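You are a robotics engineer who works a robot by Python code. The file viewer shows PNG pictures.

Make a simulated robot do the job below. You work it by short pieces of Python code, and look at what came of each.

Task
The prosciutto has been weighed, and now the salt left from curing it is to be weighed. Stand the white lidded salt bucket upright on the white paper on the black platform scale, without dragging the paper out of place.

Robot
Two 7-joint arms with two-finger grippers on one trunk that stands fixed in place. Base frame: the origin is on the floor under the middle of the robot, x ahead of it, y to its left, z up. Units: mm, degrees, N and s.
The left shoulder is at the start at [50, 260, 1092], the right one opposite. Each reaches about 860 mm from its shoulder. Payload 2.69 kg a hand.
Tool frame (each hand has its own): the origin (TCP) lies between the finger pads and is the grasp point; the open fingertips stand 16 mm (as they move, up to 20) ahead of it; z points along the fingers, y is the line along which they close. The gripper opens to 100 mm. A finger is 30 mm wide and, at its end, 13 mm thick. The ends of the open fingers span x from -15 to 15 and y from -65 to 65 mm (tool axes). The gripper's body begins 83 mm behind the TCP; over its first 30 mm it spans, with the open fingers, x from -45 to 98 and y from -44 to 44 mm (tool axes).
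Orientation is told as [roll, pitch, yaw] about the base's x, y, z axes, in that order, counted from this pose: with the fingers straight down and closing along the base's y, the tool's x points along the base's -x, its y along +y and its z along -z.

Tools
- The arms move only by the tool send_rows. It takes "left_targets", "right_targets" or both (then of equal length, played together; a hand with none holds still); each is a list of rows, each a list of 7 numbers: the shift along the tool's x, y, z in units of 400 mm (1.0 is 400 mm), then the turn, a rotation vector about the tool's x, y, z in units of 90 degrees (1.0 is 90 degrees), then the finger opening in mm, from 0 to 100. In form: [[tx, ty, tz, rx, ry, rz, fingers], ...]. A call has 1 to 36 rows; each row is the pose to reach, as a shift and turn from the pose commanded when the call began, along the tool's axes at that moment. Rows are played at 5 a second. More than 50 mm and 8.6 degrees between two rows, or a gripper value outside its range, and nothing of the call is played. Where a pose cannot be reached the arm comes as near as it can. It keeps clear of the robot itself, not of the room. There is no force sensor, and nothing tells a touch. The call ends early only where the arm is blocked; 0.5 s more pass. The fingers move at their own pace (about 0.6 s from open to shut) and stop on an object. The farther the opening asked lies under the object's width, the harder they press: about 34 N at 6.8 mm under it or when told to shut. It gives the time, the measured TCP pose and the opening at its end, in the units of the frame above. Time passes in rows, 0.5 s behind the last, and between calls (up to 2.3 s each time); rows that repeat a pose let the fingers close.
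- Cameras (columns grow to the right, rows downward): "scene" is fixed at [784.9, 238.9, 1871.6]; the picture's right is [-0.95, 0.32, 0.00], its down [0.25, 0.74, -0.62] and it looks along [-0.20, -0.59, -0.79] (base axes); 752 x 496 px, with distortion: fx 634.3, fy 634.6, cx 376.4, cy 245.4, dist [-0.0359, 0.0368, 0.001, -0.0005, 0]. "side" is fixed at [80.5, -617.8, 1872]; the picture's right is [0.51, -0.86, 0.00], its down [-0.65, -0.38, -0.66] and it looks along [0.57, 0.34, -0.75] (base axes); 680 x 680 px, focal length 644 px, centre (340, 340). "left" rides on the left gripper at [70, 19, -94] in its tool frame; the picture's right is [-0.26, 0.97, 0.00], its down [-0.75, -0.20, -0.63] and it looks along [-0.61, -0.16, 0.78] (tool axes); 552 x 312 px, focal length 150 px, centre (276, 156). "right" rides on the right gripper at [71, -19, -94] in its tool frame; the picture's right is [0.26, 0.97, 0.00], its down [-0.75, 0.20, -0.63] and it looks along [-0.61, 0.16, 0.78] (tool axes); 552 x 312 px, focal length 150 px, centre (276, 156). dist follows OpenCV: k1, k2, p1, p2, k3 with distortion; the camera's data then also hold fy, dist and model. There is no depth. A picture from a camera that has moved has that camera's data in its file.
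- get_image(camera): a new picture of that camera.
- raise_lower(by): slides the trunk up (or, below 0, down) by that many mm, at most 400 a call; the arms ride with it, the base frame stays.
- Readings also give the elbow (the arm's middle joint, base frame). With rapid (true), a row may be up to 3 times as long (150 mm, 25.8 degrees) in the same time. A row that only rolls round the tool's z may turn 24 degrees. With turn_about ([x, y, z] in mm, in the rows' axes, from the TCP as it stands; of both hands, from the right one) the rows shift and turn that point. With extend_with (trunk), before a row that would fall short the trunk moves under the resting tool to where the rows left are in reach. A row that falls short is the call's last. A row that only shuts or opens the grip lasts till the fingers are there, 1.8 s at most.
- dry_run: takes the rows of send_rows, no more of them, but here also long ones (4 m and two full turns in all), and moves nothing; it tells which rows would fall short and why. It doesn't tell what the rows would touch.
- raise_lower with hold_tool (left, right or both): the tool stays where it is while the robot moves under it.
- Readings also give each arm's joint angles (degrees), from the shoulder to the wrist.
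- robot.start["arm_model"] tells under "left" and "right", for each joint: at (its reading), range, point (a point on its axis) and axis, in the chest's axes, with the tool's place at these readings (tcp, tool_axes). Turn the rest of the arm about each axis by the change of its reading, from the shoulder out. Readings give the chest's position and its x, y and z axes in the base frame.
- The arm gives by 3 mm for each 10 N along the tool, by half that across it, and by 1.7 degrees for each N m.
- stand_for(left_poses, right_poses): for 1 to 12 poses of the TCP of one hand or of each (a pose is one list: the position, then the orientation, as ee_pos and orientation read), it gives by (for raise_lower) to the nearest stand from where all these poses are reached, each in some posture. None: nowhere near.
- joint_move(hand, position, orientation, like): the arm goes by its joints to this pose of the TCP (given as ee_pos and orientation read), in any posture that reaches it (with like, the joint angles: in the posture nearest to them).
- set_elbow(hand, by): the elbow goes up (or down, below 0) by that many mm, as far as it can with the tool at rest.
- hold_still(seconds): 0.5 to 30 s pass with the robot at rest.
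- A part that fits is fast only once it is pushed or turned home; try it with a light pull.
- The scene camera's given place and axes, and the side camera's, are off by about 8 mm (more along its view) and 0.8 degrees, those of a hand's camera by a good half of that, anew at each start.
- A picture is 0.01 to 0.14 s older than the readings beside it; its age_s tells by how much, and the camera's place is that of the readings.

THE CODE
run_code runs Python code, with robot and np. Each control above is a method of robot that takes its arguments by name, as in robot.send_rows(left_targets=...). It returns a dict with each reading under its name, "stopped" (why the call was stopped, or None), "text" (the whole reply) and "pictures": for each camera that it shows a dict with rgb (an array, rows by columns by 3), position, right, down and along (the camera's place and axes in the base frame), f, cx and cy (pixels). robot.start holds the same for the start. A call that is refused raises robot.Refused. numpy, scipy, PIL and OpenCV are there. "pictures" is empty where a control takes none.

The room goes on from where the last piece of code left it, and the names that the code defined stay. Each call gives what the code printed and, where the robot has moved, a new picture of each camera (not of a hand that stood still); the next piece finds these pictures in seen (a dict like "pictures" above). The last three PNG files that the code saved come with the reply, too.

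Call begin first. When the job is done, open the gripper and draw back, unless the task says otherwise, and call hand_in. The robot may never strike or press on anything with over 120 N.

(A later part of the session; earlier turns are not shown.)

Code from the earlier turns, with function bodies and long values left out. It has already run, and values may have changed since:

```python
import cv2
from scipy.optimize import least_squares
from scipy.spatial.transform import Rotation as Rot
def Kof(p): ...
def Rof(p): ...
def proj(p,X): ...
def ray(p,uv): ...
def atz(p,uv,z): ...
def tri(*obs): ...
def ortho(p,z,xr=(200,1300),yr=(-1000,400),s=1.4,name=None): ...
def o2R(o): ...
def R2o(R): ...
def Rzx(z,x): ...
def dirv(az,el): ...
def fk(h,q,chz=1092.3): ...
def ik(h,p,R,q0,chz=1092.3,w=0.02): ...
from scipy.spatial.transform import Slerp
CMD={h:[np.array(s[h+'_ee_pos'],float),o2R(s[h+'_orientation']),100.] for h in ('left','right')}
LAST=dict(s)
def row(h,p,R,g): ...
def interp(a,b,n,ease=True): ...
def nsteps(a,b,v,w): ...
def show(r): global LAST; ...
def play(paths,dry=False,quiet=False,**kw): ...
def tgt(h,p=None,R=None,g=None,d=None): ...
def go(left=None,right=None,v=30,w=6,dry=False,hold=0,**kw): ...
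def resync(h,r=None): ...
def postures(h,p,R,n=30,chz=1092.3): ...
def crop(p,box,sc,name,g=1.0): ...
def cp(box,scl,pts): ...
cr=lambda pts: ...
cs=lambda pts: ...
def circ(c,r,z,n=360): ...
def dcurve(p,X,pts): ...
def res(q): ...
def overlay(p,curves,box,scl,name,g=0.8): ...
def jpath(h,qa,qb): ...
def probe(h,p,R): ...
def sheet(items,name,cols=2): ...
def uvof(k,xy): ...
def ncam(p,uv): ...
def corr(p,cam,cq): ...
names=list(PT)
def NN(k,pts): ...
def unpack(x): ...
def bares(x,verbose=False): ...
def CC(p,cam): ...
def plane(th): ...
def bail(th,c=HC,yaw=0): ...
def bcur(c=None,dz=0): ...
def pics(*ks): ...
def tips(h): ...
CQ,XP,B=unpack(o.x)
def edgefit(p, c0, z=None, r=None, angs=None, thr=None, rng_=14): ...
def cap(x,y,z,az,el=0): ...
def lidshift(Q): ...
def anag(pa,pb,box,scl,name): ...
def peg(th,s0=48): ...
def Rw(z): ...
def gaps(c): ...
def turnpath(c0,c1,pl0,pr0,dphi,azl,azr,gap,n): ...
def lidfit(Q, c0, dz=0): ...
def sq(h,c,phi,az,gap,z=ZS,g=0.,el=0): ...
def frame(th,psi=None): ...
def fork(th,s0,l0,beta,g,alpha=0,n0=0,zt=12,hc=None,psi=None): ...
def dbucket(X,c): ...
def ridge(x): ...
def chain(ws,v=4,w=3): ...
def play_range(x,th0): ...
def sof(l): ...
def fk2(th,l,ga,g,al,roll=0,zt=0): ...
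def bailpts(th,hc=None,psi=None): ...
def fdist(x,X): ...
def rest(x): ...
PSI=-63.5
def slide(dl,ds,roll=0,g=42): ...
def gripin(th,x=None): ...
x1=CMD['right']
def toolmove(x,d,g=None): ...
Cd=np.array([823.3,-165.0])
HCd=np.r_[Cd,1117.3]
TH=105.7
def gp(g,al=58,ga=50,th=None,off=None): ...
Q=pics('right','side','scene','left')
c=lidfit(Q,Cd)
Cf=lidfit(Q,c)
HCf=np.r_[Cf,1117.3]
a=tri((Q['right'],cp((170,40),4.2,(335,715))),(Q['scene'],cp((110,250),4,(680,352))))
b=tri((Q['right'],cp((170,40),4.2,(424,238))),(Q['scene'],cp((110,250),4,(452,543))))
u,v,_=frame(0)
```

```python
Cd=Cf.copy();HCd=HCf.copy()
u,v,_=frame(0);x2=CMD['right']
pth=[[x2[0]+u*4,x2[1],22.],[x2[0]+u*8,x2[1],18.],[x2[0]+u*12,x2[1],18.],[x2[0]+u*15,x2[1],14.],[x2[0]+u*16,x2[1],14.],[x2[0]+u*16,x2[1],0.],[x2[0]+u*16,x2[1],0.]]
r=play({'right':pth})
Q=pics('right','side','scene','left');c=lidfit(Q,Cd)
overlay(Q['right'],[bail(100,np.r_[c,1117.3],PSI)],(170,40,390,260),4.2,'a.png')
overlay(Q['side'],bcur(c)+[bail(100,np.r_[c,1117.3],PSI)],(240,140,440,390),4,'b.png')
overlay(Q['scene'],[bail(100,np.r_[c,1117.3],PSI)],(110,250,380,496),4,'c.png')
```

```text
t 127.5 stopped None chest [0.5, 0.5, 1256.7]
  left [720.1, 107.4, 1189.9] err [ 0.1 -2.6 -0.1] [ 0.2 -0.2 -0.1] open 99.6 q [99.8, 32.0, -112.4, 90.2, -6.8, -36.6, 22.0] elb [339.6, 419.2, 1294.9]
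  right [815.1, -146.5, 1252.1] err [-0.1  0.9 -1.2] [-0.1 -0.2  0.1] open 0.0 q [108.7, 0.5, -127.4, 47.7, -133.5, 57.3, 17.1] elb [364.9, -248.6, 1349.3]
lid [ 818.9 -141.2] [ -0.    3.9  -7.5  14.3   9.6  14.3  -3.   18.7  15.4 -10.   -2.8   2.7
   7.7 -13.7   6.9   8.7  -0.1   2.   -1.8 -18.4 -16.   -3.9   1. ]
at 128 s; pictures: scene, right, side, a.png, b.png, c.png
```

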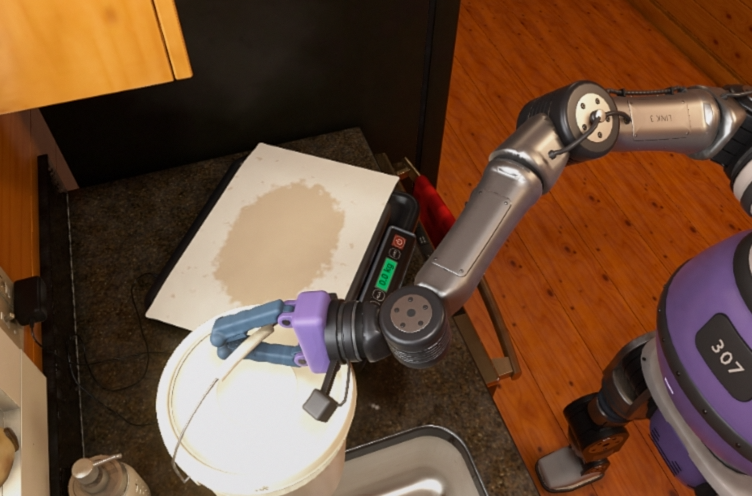

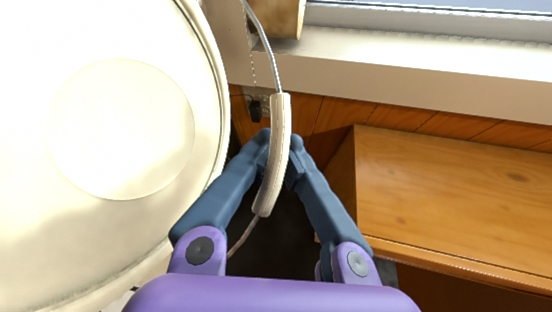

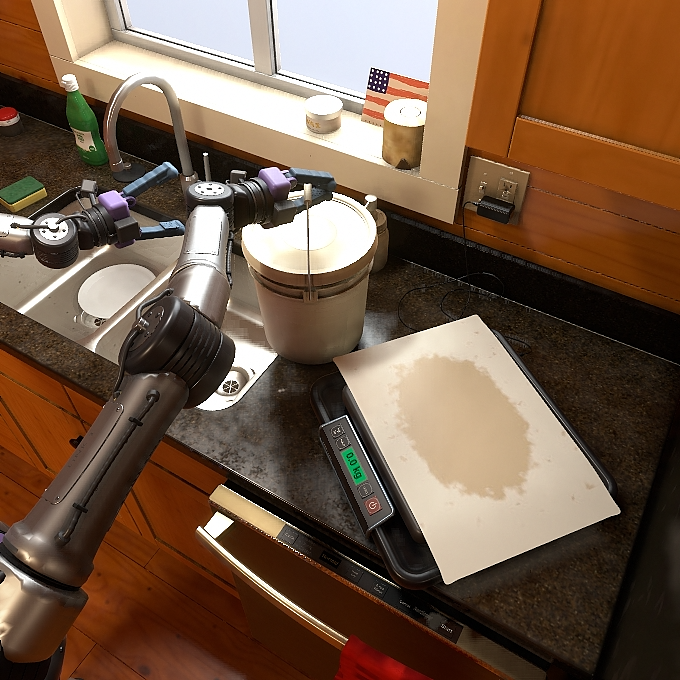

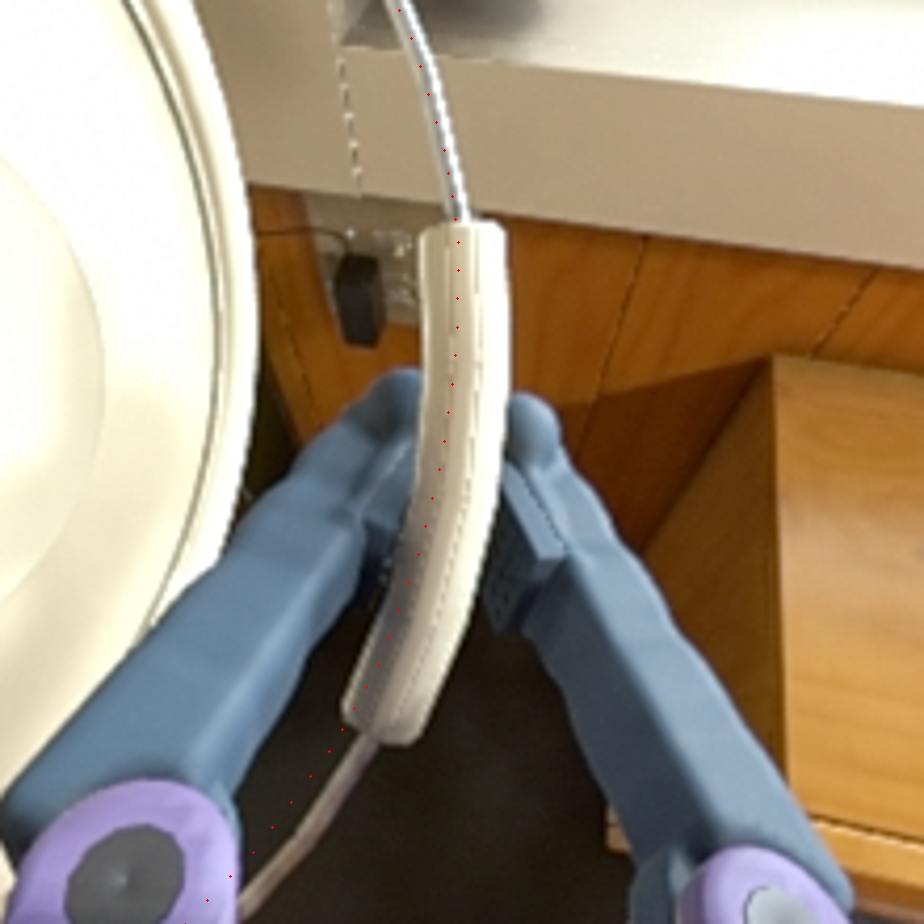

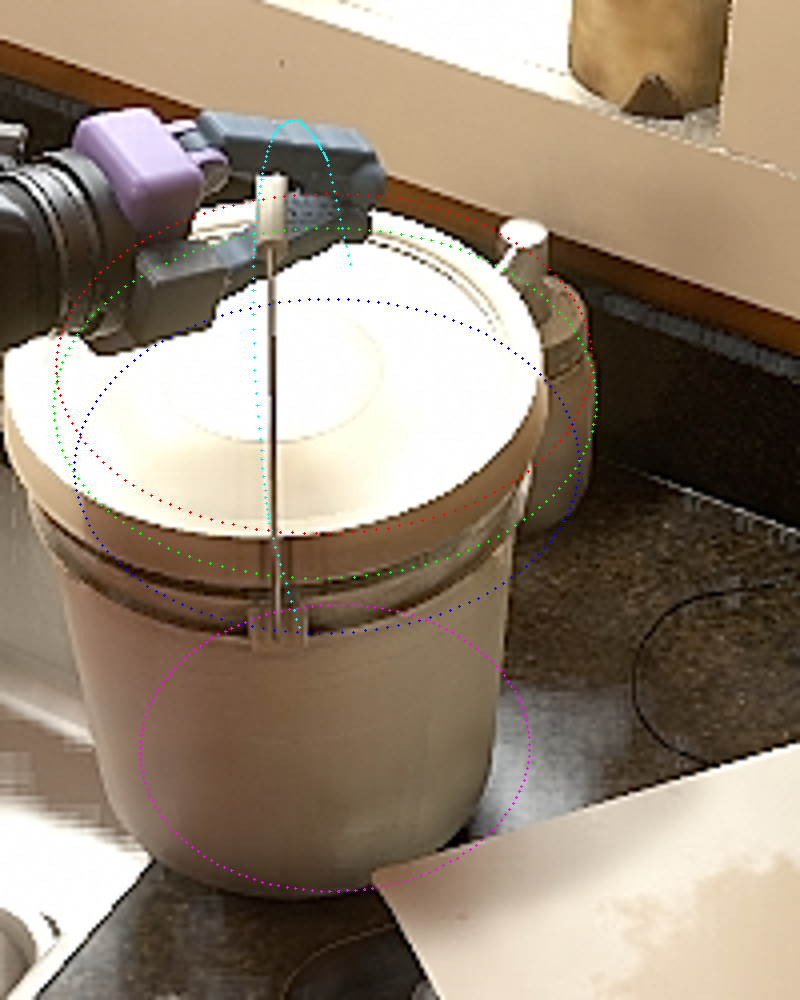

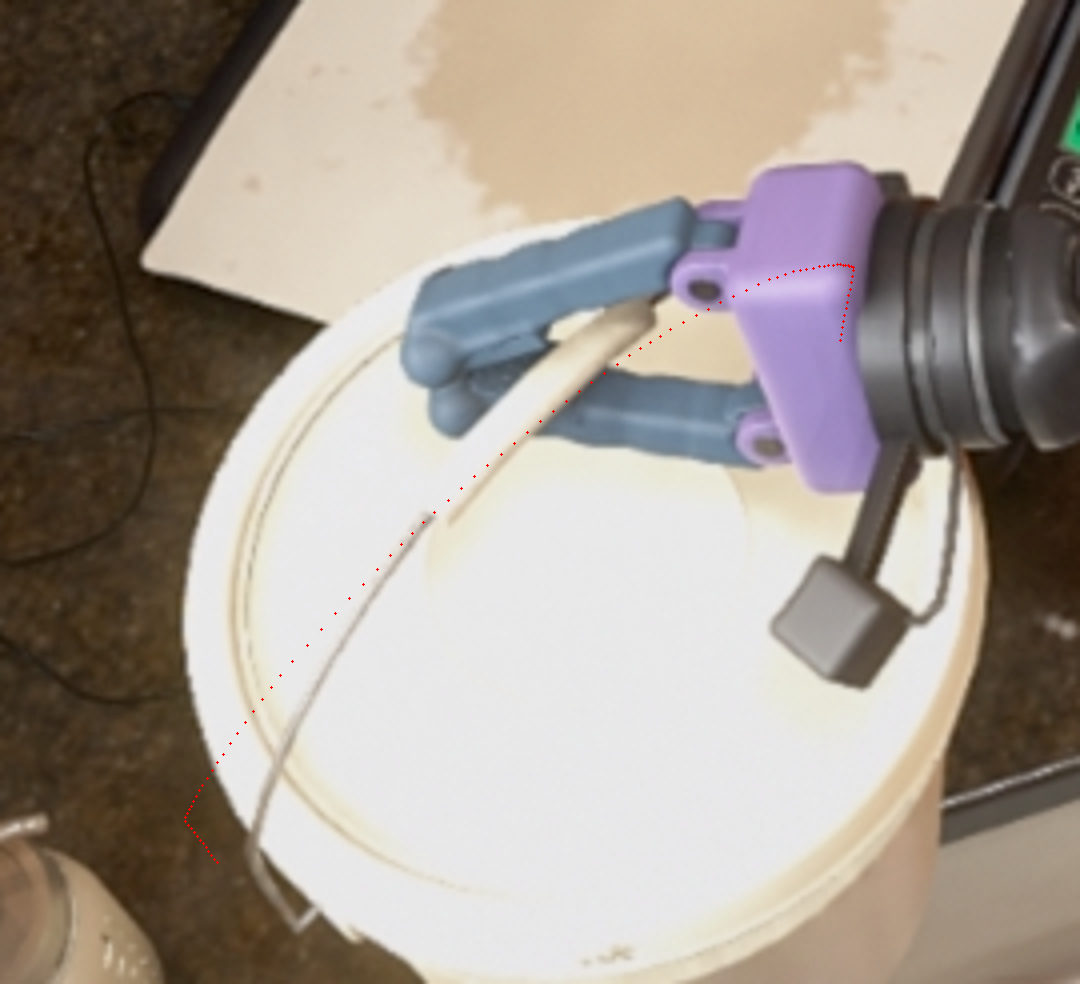

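```python
r=go(right=tgt('right',d=[0,0,20]),v=2.5,hold=3)
r=robot.hold_still(seconds=1.5);show(r)
Q=pics('right','side','scene','left')
crop(Q['side'],(220,140,420,390),4,'a.png',0.8);crop(Q['scene'],(130,260,400,496),4,'b.png',0.8);crop(Q['left'],(170,80,360,260),5,'c.png',0.8)
```

```text
t 130.2 stopped None chest [0.8, 0.0, 1256.0]
  left [720.1, 108.0, 1188.7] err [ 0.1 -2.  -1.3] [ 0.2 -0.2 -0.1] open 99.6 q [99.8, 32.0, -112.4, 90.2, -6.8, -36.6, 22.0] elb [339.6, 419.2, 1294.9]
  right [815.6, -146.6, 1271.3] err [ 0.4  0.8 -2. ] [-0.1 -0.3  0.1] open 0.0 q [110.0, 0.3, -126.4, 46.8, -132.0, 57.4, 14.5] elb [364.0, -246.1, 1355.6]
t 131.8 stopped None chest [0.8, 0.0, 1256.0]
  left [720.1, 108.0, 1188.7] err [ 0.1 -2.  -1.3] [ 0.2 -0.2 -0.1] open 99.6 q [99.8, 32.0, -112.4, 90.2, -6.8, -36.6, 22.0] elb [339.6, 419.2, 1294.9]
  right [815.5, -146.5, 1271.2] err [ 0.3  0.9 -2.1] [-0.1 -0.3  0.1] open 0.0 q [110.0, 0.3, -126.4, 46.8, -132.0, 57.4, 14.5] elb [364.0, -246.1, 1355.6]
at 133 s; pictures: scene, right, side, a.png, b.png, c.png
```

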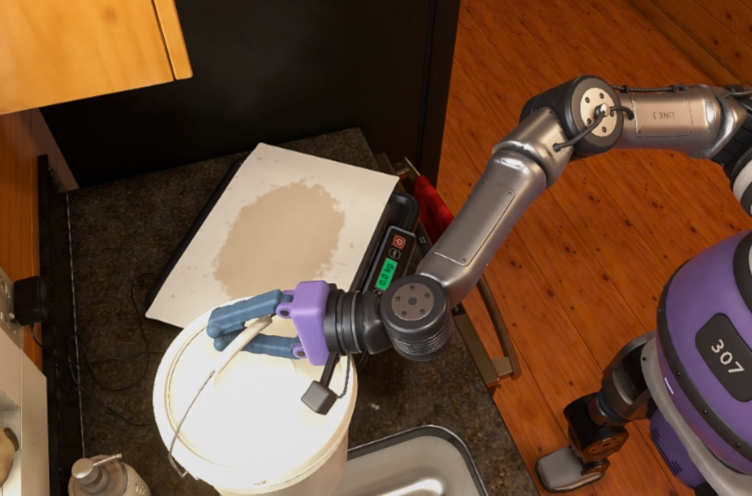

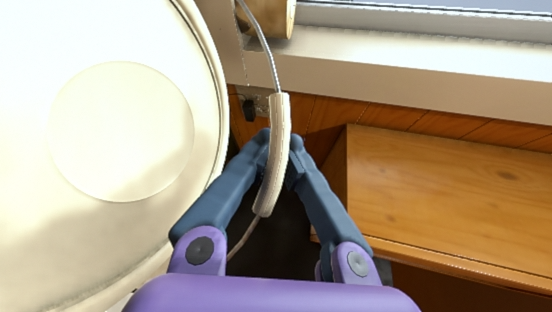

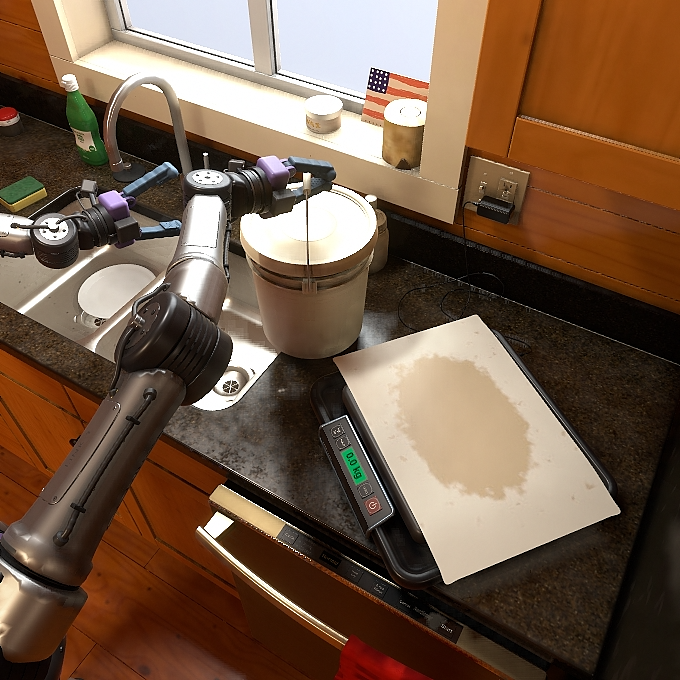

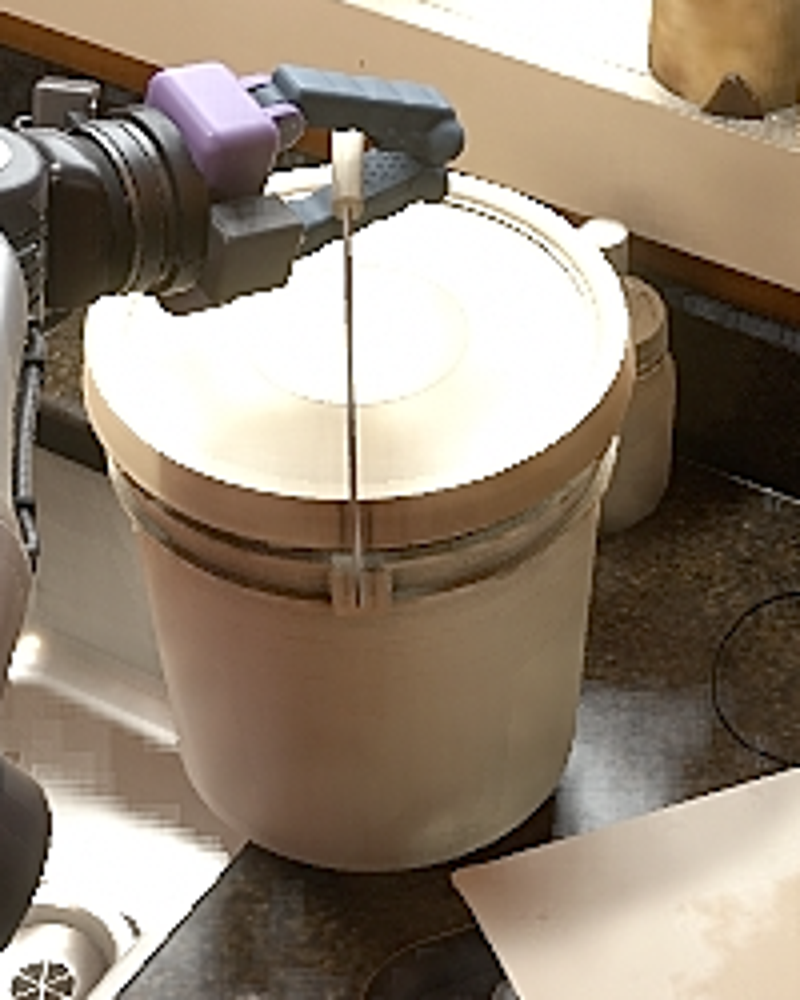

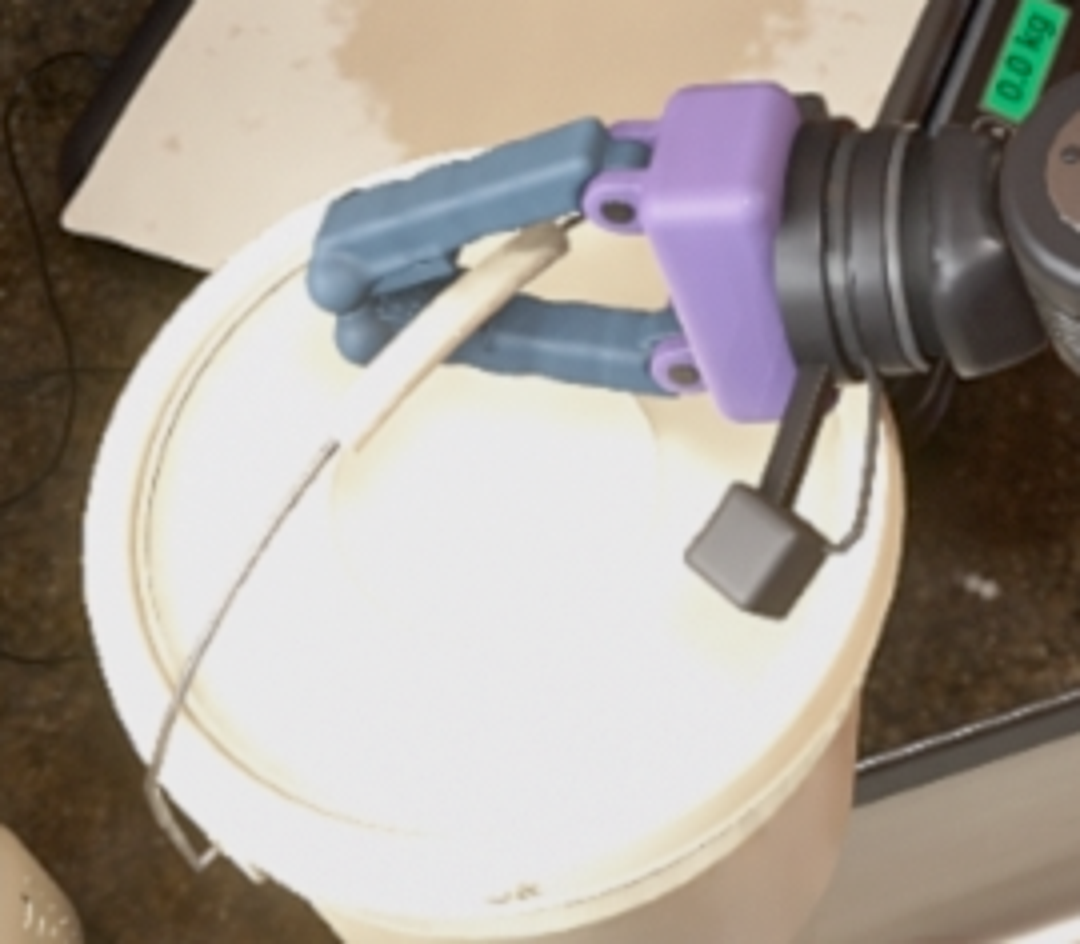

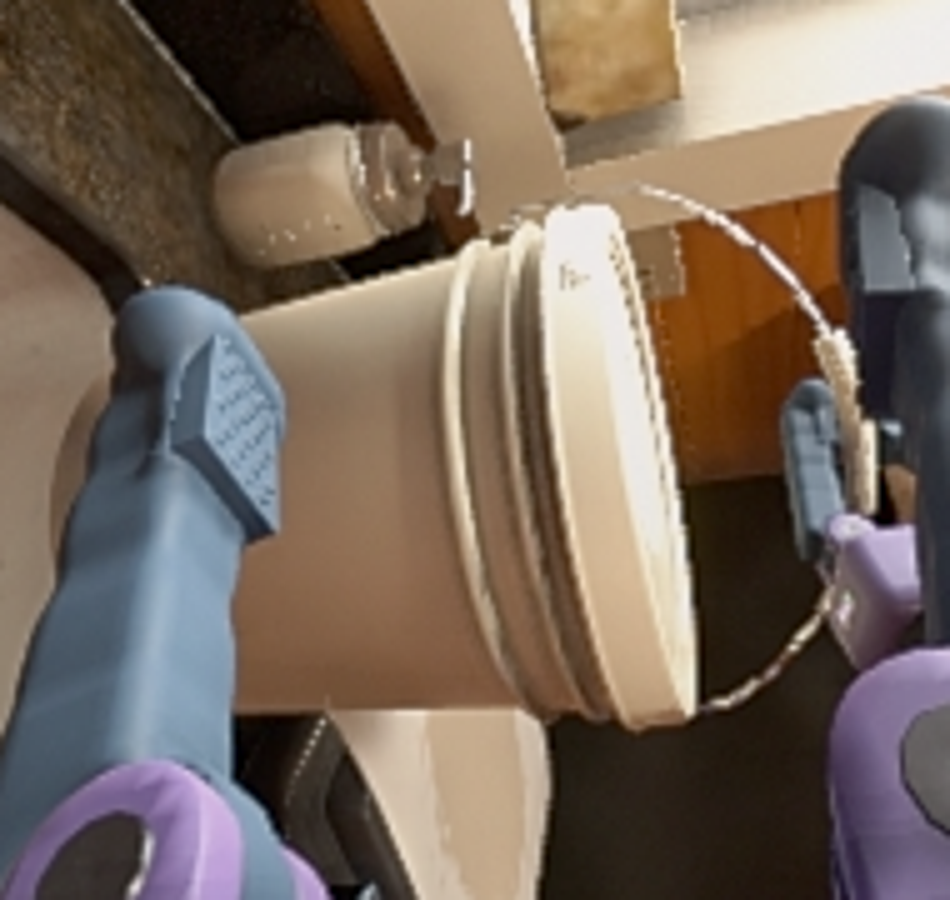

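```python
def bpose(q):
    return np.array(q[:3]),Rot.from_rotvec(np.radians([q[3],q[4],0])).as_matrix()
def bcirc(q,r,z,n=240):
    t,R=bpose(q);return circ((0,0),r,z-913.4,n)@R.T+t
RB=96.5
def fitpose(obs,q0):
    def f(q):
        out=[]
        for p,r_,z_,pts in obs: out+=list(dcurve(p,bcirc(q,r_,z_),pts))
        return np.array(out)
    o=least_squares(f,q0,loss='soft_l1',x_scale=[1,1,1,.3,.3],diff_step=1e-5);print('pose',o.x.round(1),'res',o.fun.round(1));return o.x
cD=lambda pts:cp((220,140),4,pts);cS=lambda pts:cp((130,260),4,pts)
obs=[(Q['side'],B[2],B[3],cD([(120,425),(200,475),(350,497),(500,465),(600,385),(600,240),(520,190),(460,172)])),
(Q['side'],B[4],B[5],cD([(200,520),(280,541),(450,530),(560,478)])),
(Q['side'],99.1,913.4,cD([(200,795),(260,848),(370,870),(470,850),(540,805)])),
(Q['scene'],B[2],B[3],cS([(83,540),(102,430),(160,322),(230,255),(320,198),(420,157)])),
(Q['scene'],B[4],B[5],cS([(905,540),(872,680),(770,815),(620,905)]))]
qb=fitpose(obs,[803,-127,935,0.1,0.1]);print('tcp - base centre',(np.array(LAST['right_ee_pos'])-qb[:3]).round(1))
def pcur(q): return [bcirc(q,B[2],B[3],150),bcirc(q,B[4],B[5],150),bcirc(q,B[8],B[9],150),bcirc(q,99.1,913.4,150)]
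overlay(Q['side'],pcur(qb),(220,140,420,390),4,'a.png');overlay(Q['left'],pcur(qb),(170,80,360,260),5,'c.png')
```

```text
pose [ 8.071e+02 -1.302e+02  9.347e+02 -1.600e+00 -4.000e-01] res [-0.2  0.1  0.   0.4 -0.2  1.6 -0.1 -0.5  0.2  0.4  0.4  0.3  1.2  1.3
  0.2 -0.3 -0.4  1.   1.8  2.   0.8  0.   0.8  0.3  1.4  1.4  1.3]
tcp - base centre [  8.4 -16.3 336.5]
at 133 s; pictures: a.png, c.png
```

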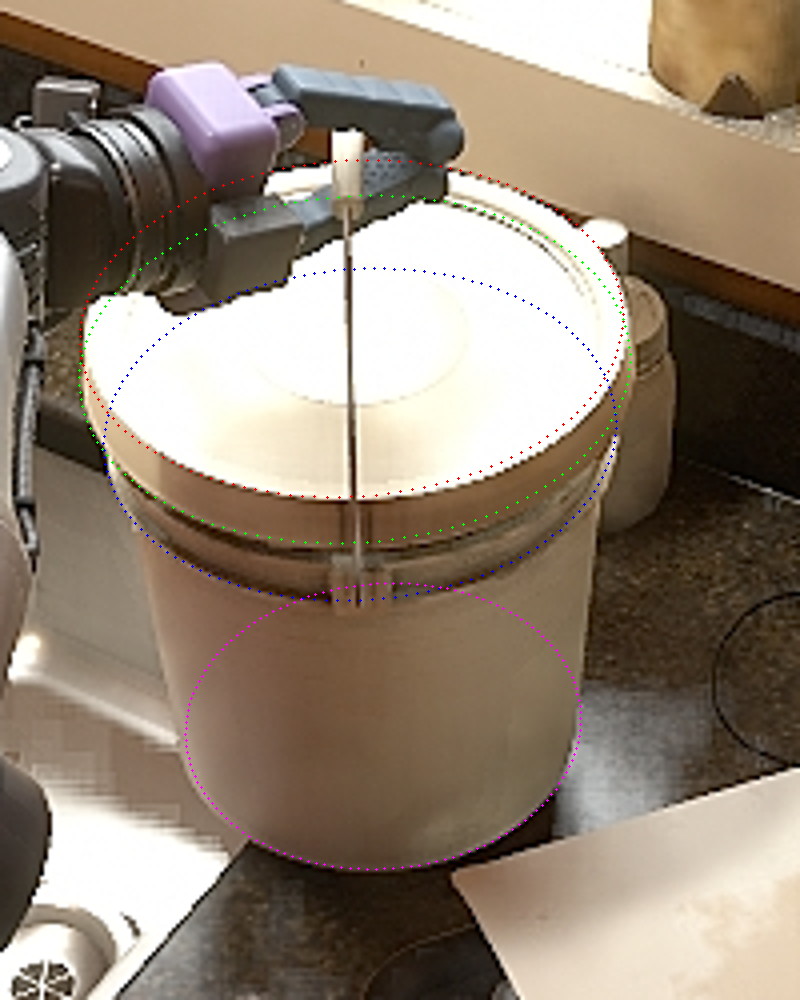

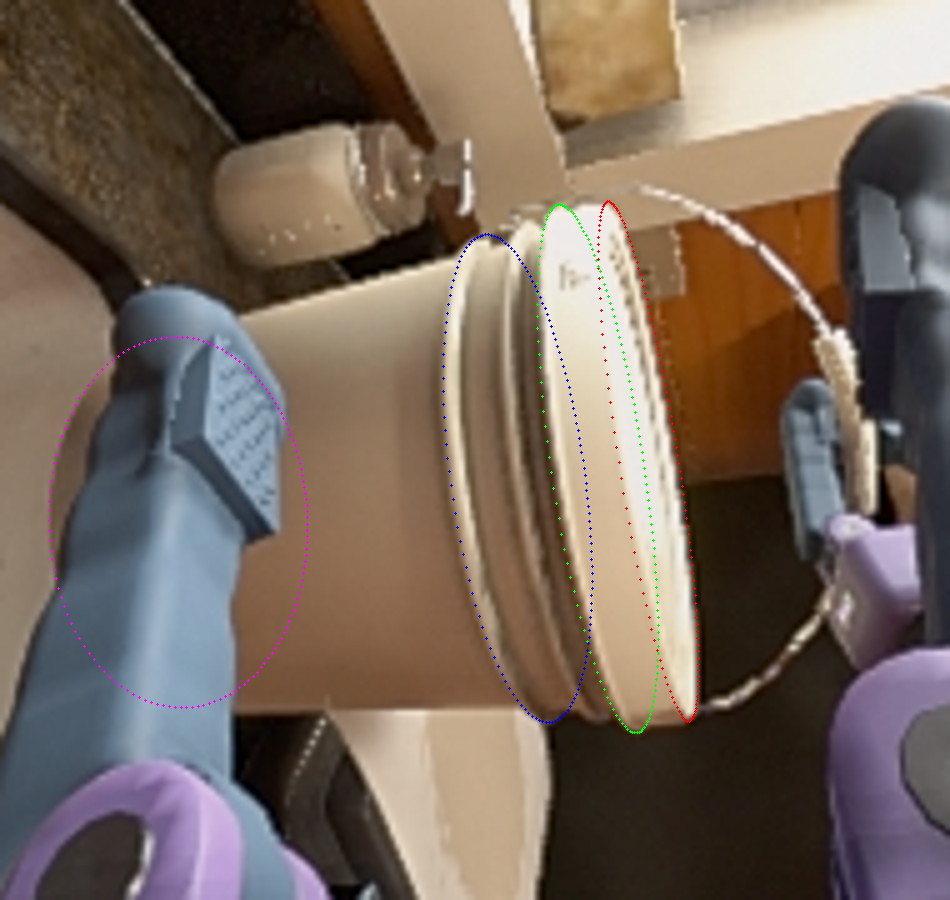

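```python
def smooth(a,b,n):
    sl=Slerp([0,1],Rot.from_matrix([a[1],b[1]]));out=[]
    for i in range(1,n+1):
        t=i/n;t=t**3*(10-15*t+6*t*t);out.append([a[0]+(np.array(b[0],float)-a[0])*t,sl(t).as_matrix(),b[2]])
    return out
p=CMD['right'][0]
r=play({'right':smooth(CMD['right'],tgt('right',[p[0]-3,p[1],1339]),16)})
PC=np.mean([XP[names.index(n)] for n in ('pFL','pNL','pFR','pNR')],0);print('paper centre',PC)
goal=tgt('right',[PC[0]+9,PC[1]-17,1339])
play({'right':smooth(CMD['right'],goal,36)},dry=True)
Q=pics('right','side','scene','left')
qq=qb+[-3,0,66,0,0]
overlay(Q['side'],pcur(qq),(220,100,440,390),3.5,'a.png');crop(Q['right'],(170,40,390,260),4,'b.png')
```

```text
t 138.3 stopped None chest [0.8, 0.0, 1256.0]
  left [720.1, 108.0, 1188.7] err [ 0.1 -2.  -1.3] [ 0.2 -0.2 -0.1] open 99.6 q [99.8, 32.0, -112.4, 90.2, -6.8, -36.6, 22.0] elb [339.6, 419.2, 1294.9]
  right [813.1, -147.0, 1338.4] err [ 0.9  0.4 -0.6] [-0.1 -0.3  0.1] open 0.0 q [114.2, -0.1, -122.9, 43.1, -127.0, 57.7, 5.5] elb [352.6, -241.8, 1382.4]
paper centre [ 698.26019568 -494.46714713  964.17341529]
every row is in reach
at 139 s; pictures: scene, right, side, a.png, b.png
```

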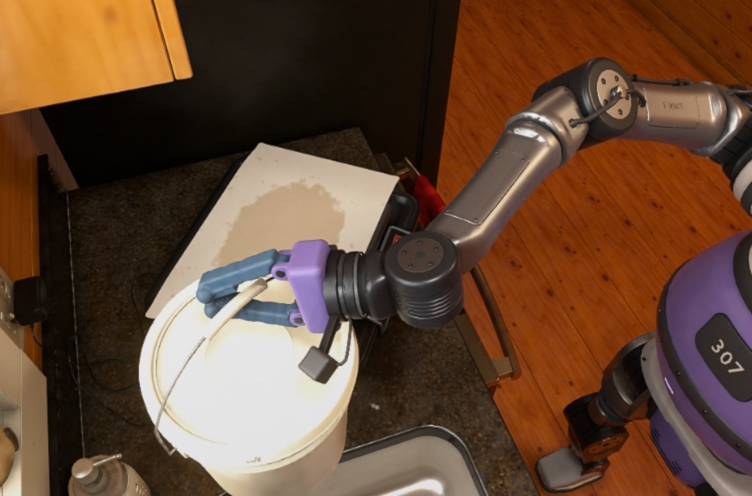

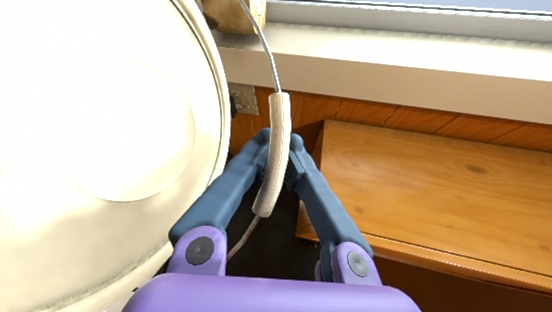

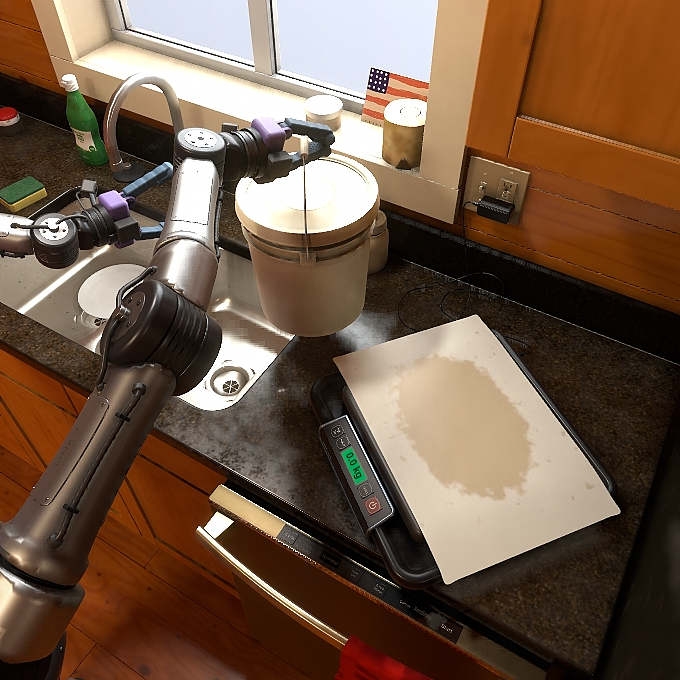

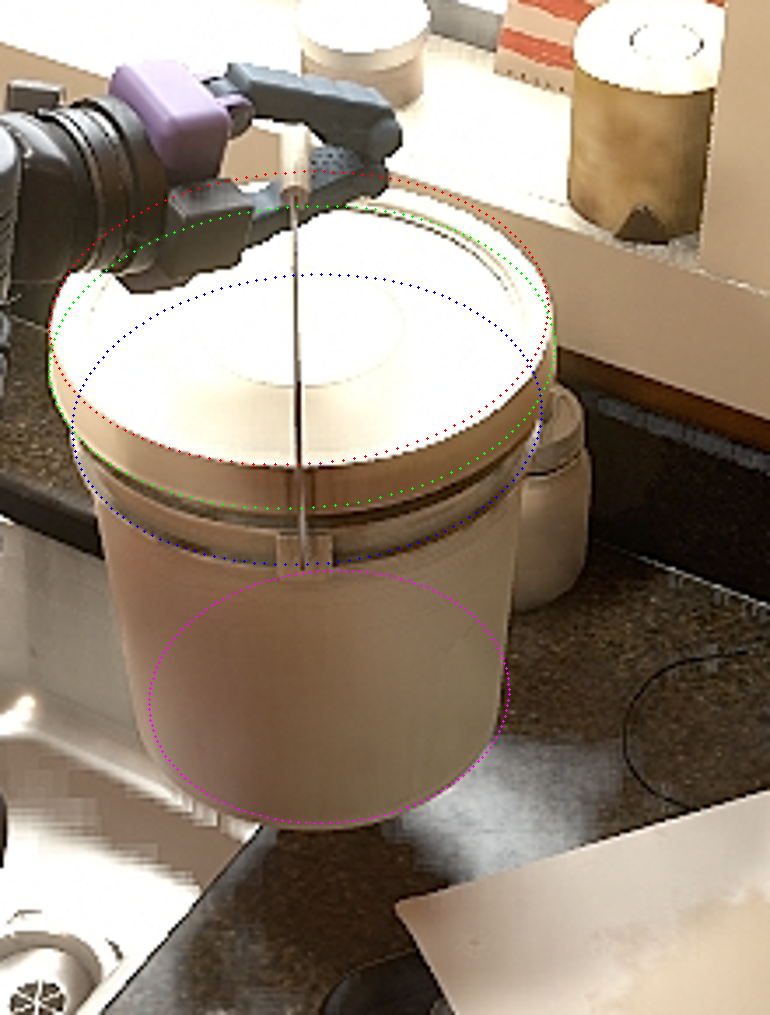

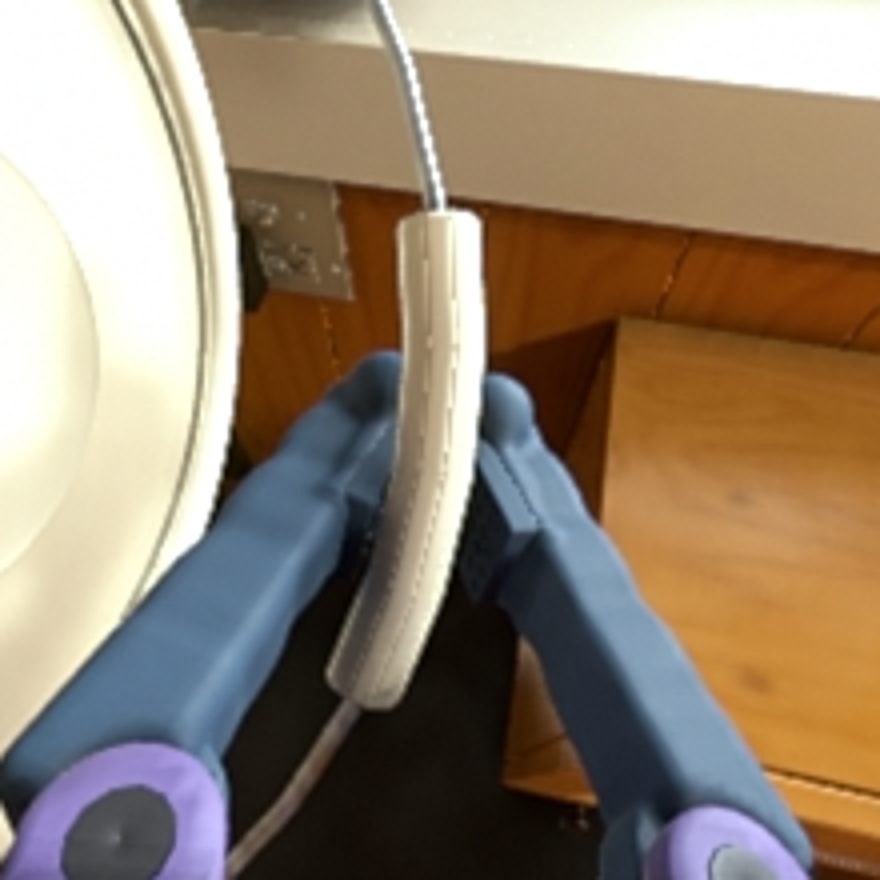

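```python
r=play({'right':smooth(CMD['right'],goal,36)})
r=robot.hold_still(seconds=2.5);show(r)
Q=pics('right','side','scene','left')
qq=np.r_[np.array(LAST['right_ee_pos'])-[9,-17,336.5],qb[3:]];print(qq)
overlay(Q['side'],pcur(qq),(330,200,640,600),2.6,'a.png');overlay(Q['scene'],pcur(qq),(120,30,440,380),3,'b.png')
```

```text
t 148.8 stopped None chest [0.7, -0.3, 1256.3]
  left [720.0, 107.8, 1188.8] err [ 0.  -2.2 -1.2] [ 0.2 -0.2 -0.1] open 99.6 q [99.7, 32.0, -112.4, 90.2, -6.8, -36.6, 22.0] elb [339.6, 419.2, 1294.9]
  right [708.3, -511.3, 1338.6] err [ 1.   0.2 -0.4] [-0.1 -0.3  0.1] open 0.0 q [127.2, 56.0, -123.7, 81.4, -140.9, 43.7, -4.7] elb [214.0, -524.3, 1368.2]
t 151.5 stopped None chest [0.7, -0.3, 1256.3]
  left [720.0, 107.8, 1188.8] err [ 0.  -2.2 -1.2] [ 0.2 -0.2 -0.1] open 99.6 q [99.7, 32.0, -112.4, 90.2, -6.8, -36.6, 22.0] elb [339.6, 419.2, 1294.9]
  right [708.0, -511.3, 1338.1] err [ 0.7  0.2 -0.9] [-0.1 -0.3  0.1] open 0.0 q [127.2, 56.1, -123.7, 81.5, -141.0, 43.7, -4.7] elb [214.9, -527.3, 1367.0]
[ 6.99000000e+02 -4.94300000e+02  1.00160000e+03 -1.58047549e+00
 -3.90073034e-01]
at 152 s; pictures: scene, right, side, a.png, b.png
```

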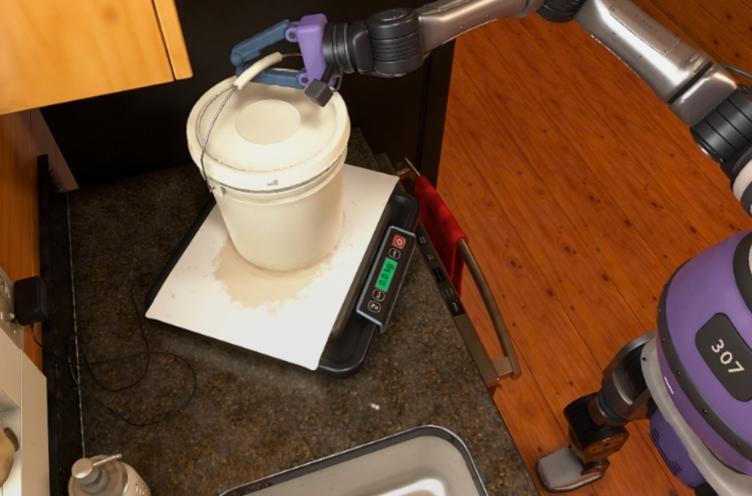

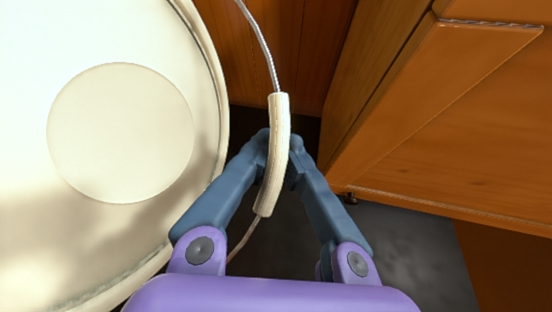

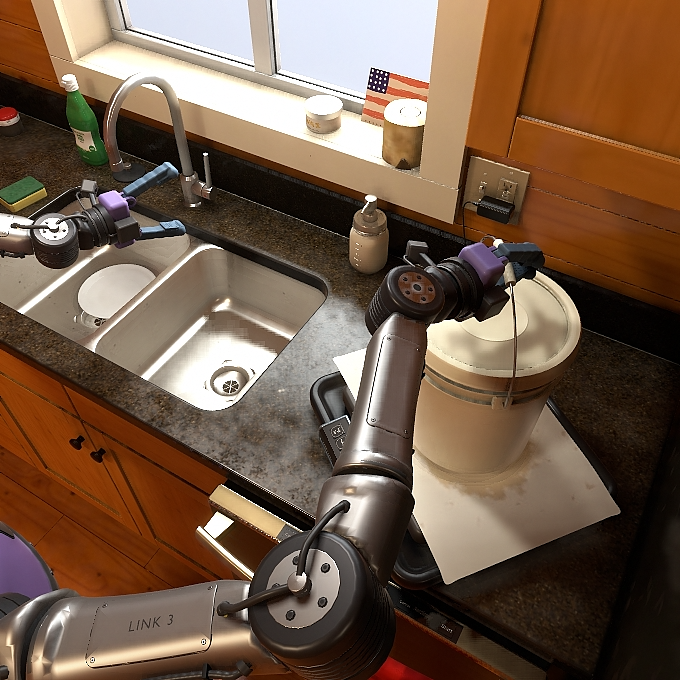

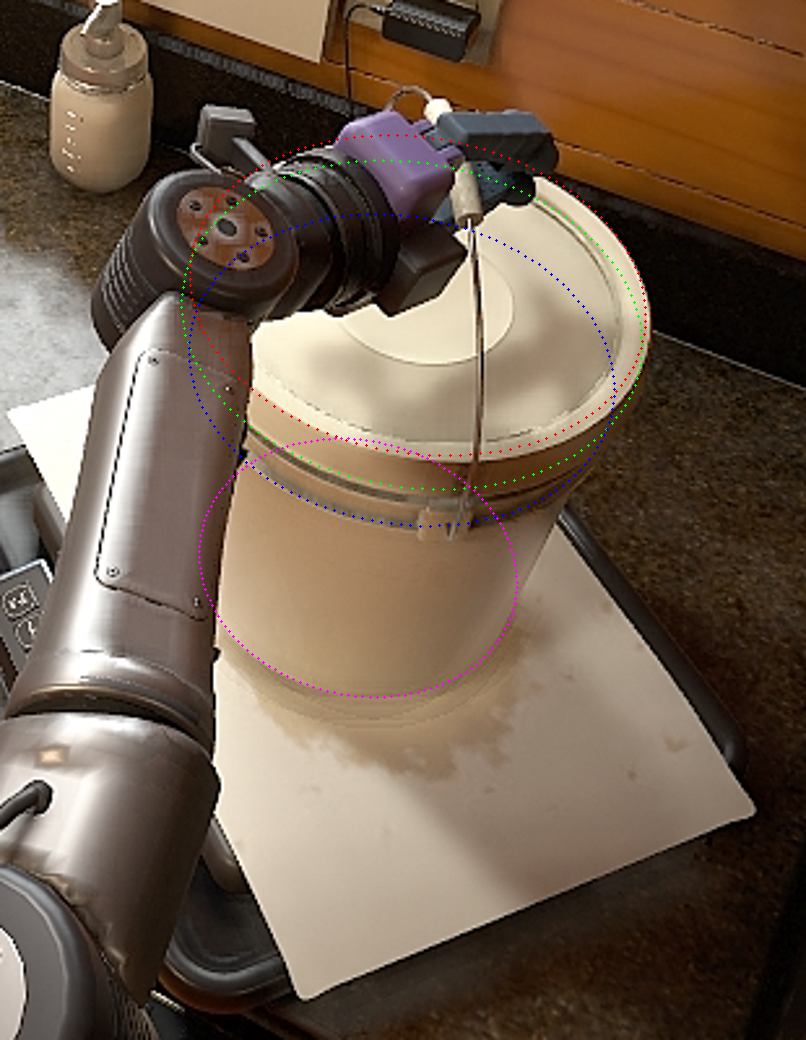

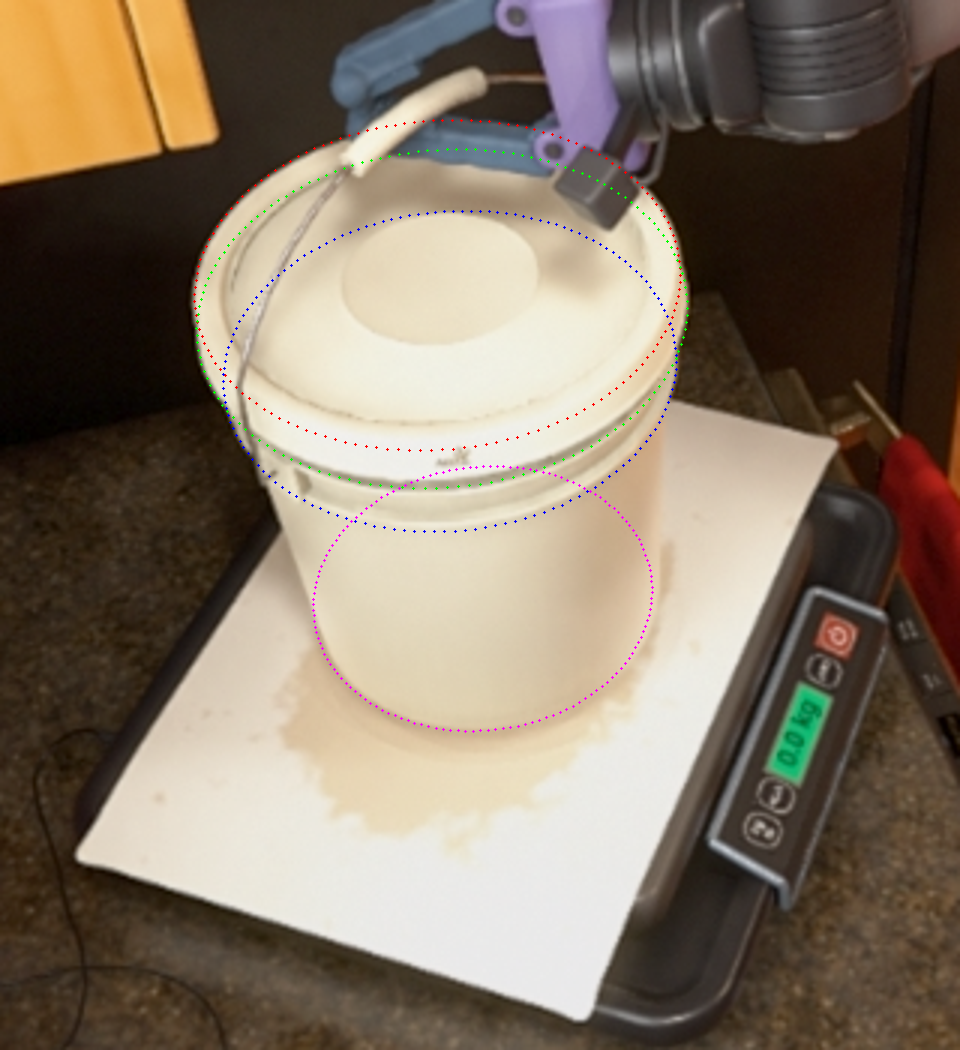

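```python
def shift(pa,pb,box):
    a=cv2.cvtColor(pa['rgb'],cv2.COLOR_RGB2GRAY)[box[1]:box[3],box[0]:box[2]].astype(np.float32);b=cv2.cvtColor(pb['rgb'],cv2.COLOR_RGB2GRAY)[box[1]:box[3],box[0]:box[2]].astype(np.float32)
    W=np.eye(2,3,dtype=np.float32)
    try: cv2.findTransformECC(a,b,W,cv2.MOTION_TRANSLATION,(3,100,1e-5),None,5)
    except Exception as e: return None
    return W[:,2].round(2)
S0=pics('scene')['scene']
for i in range(3):
    robot.hold_still(seconds=0.5);S1=pics('scene')['scene'];print(shift(S0,S1,(182,120,215,200)),shift(S0,S1,(215,200,260,270)))
p=CMD['right'][0]
r=play({'right':smooth(CMD['right'],tgt('right',[p[0],p[1],1308]),14)})
r=robot.hold_still(seconds=1.0)
Q=pics('right','side','scene')
qq=np.r_[np.array(LAST['right_ee_pos'])-[9,-17,336.5],0,0];print(qq)
overlay(Q['side'],pcur(qq),(380,230,640,560),3,'a.png');overlay(Q['scene'],pcur(qq),(160,50,430,330),3.5,'b.png')
```

```text
[ 1.37 -0.43] [ 1.82 -3.15]
[1.18 0.16] [ 1.97 -0.65]
[-0.23  0.7 ] [-0.73  2.  ]
t 160.1 stopped None chest [-0.8, 0.2, 1256.2]
  left [719.7, 106.9, 1189.4] err [-0.3 -3.1 -0.6] [ 0.1 -0.3 -0.1] open 99.6 q [99.7, 32.0, -112.3, 90.2, -6.9, -36.6, 22.0] elb [339.6, 419.2, 1294.9]
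  right [707.1, -511.2, 1305.9] err [-0.2  0.3 -2.1] [ 0.  -0.2  0.1] open 0.0 q [123.8, 57.5, -123.1, 83.6, -146.1, 43.8, -0.2] elb [214.7, -532.6, 1353.3]
[ 698.1 -494.2  969.4    0.     0. ]
at 161 s; pictures: scene, right, side, a.png, b.png
```

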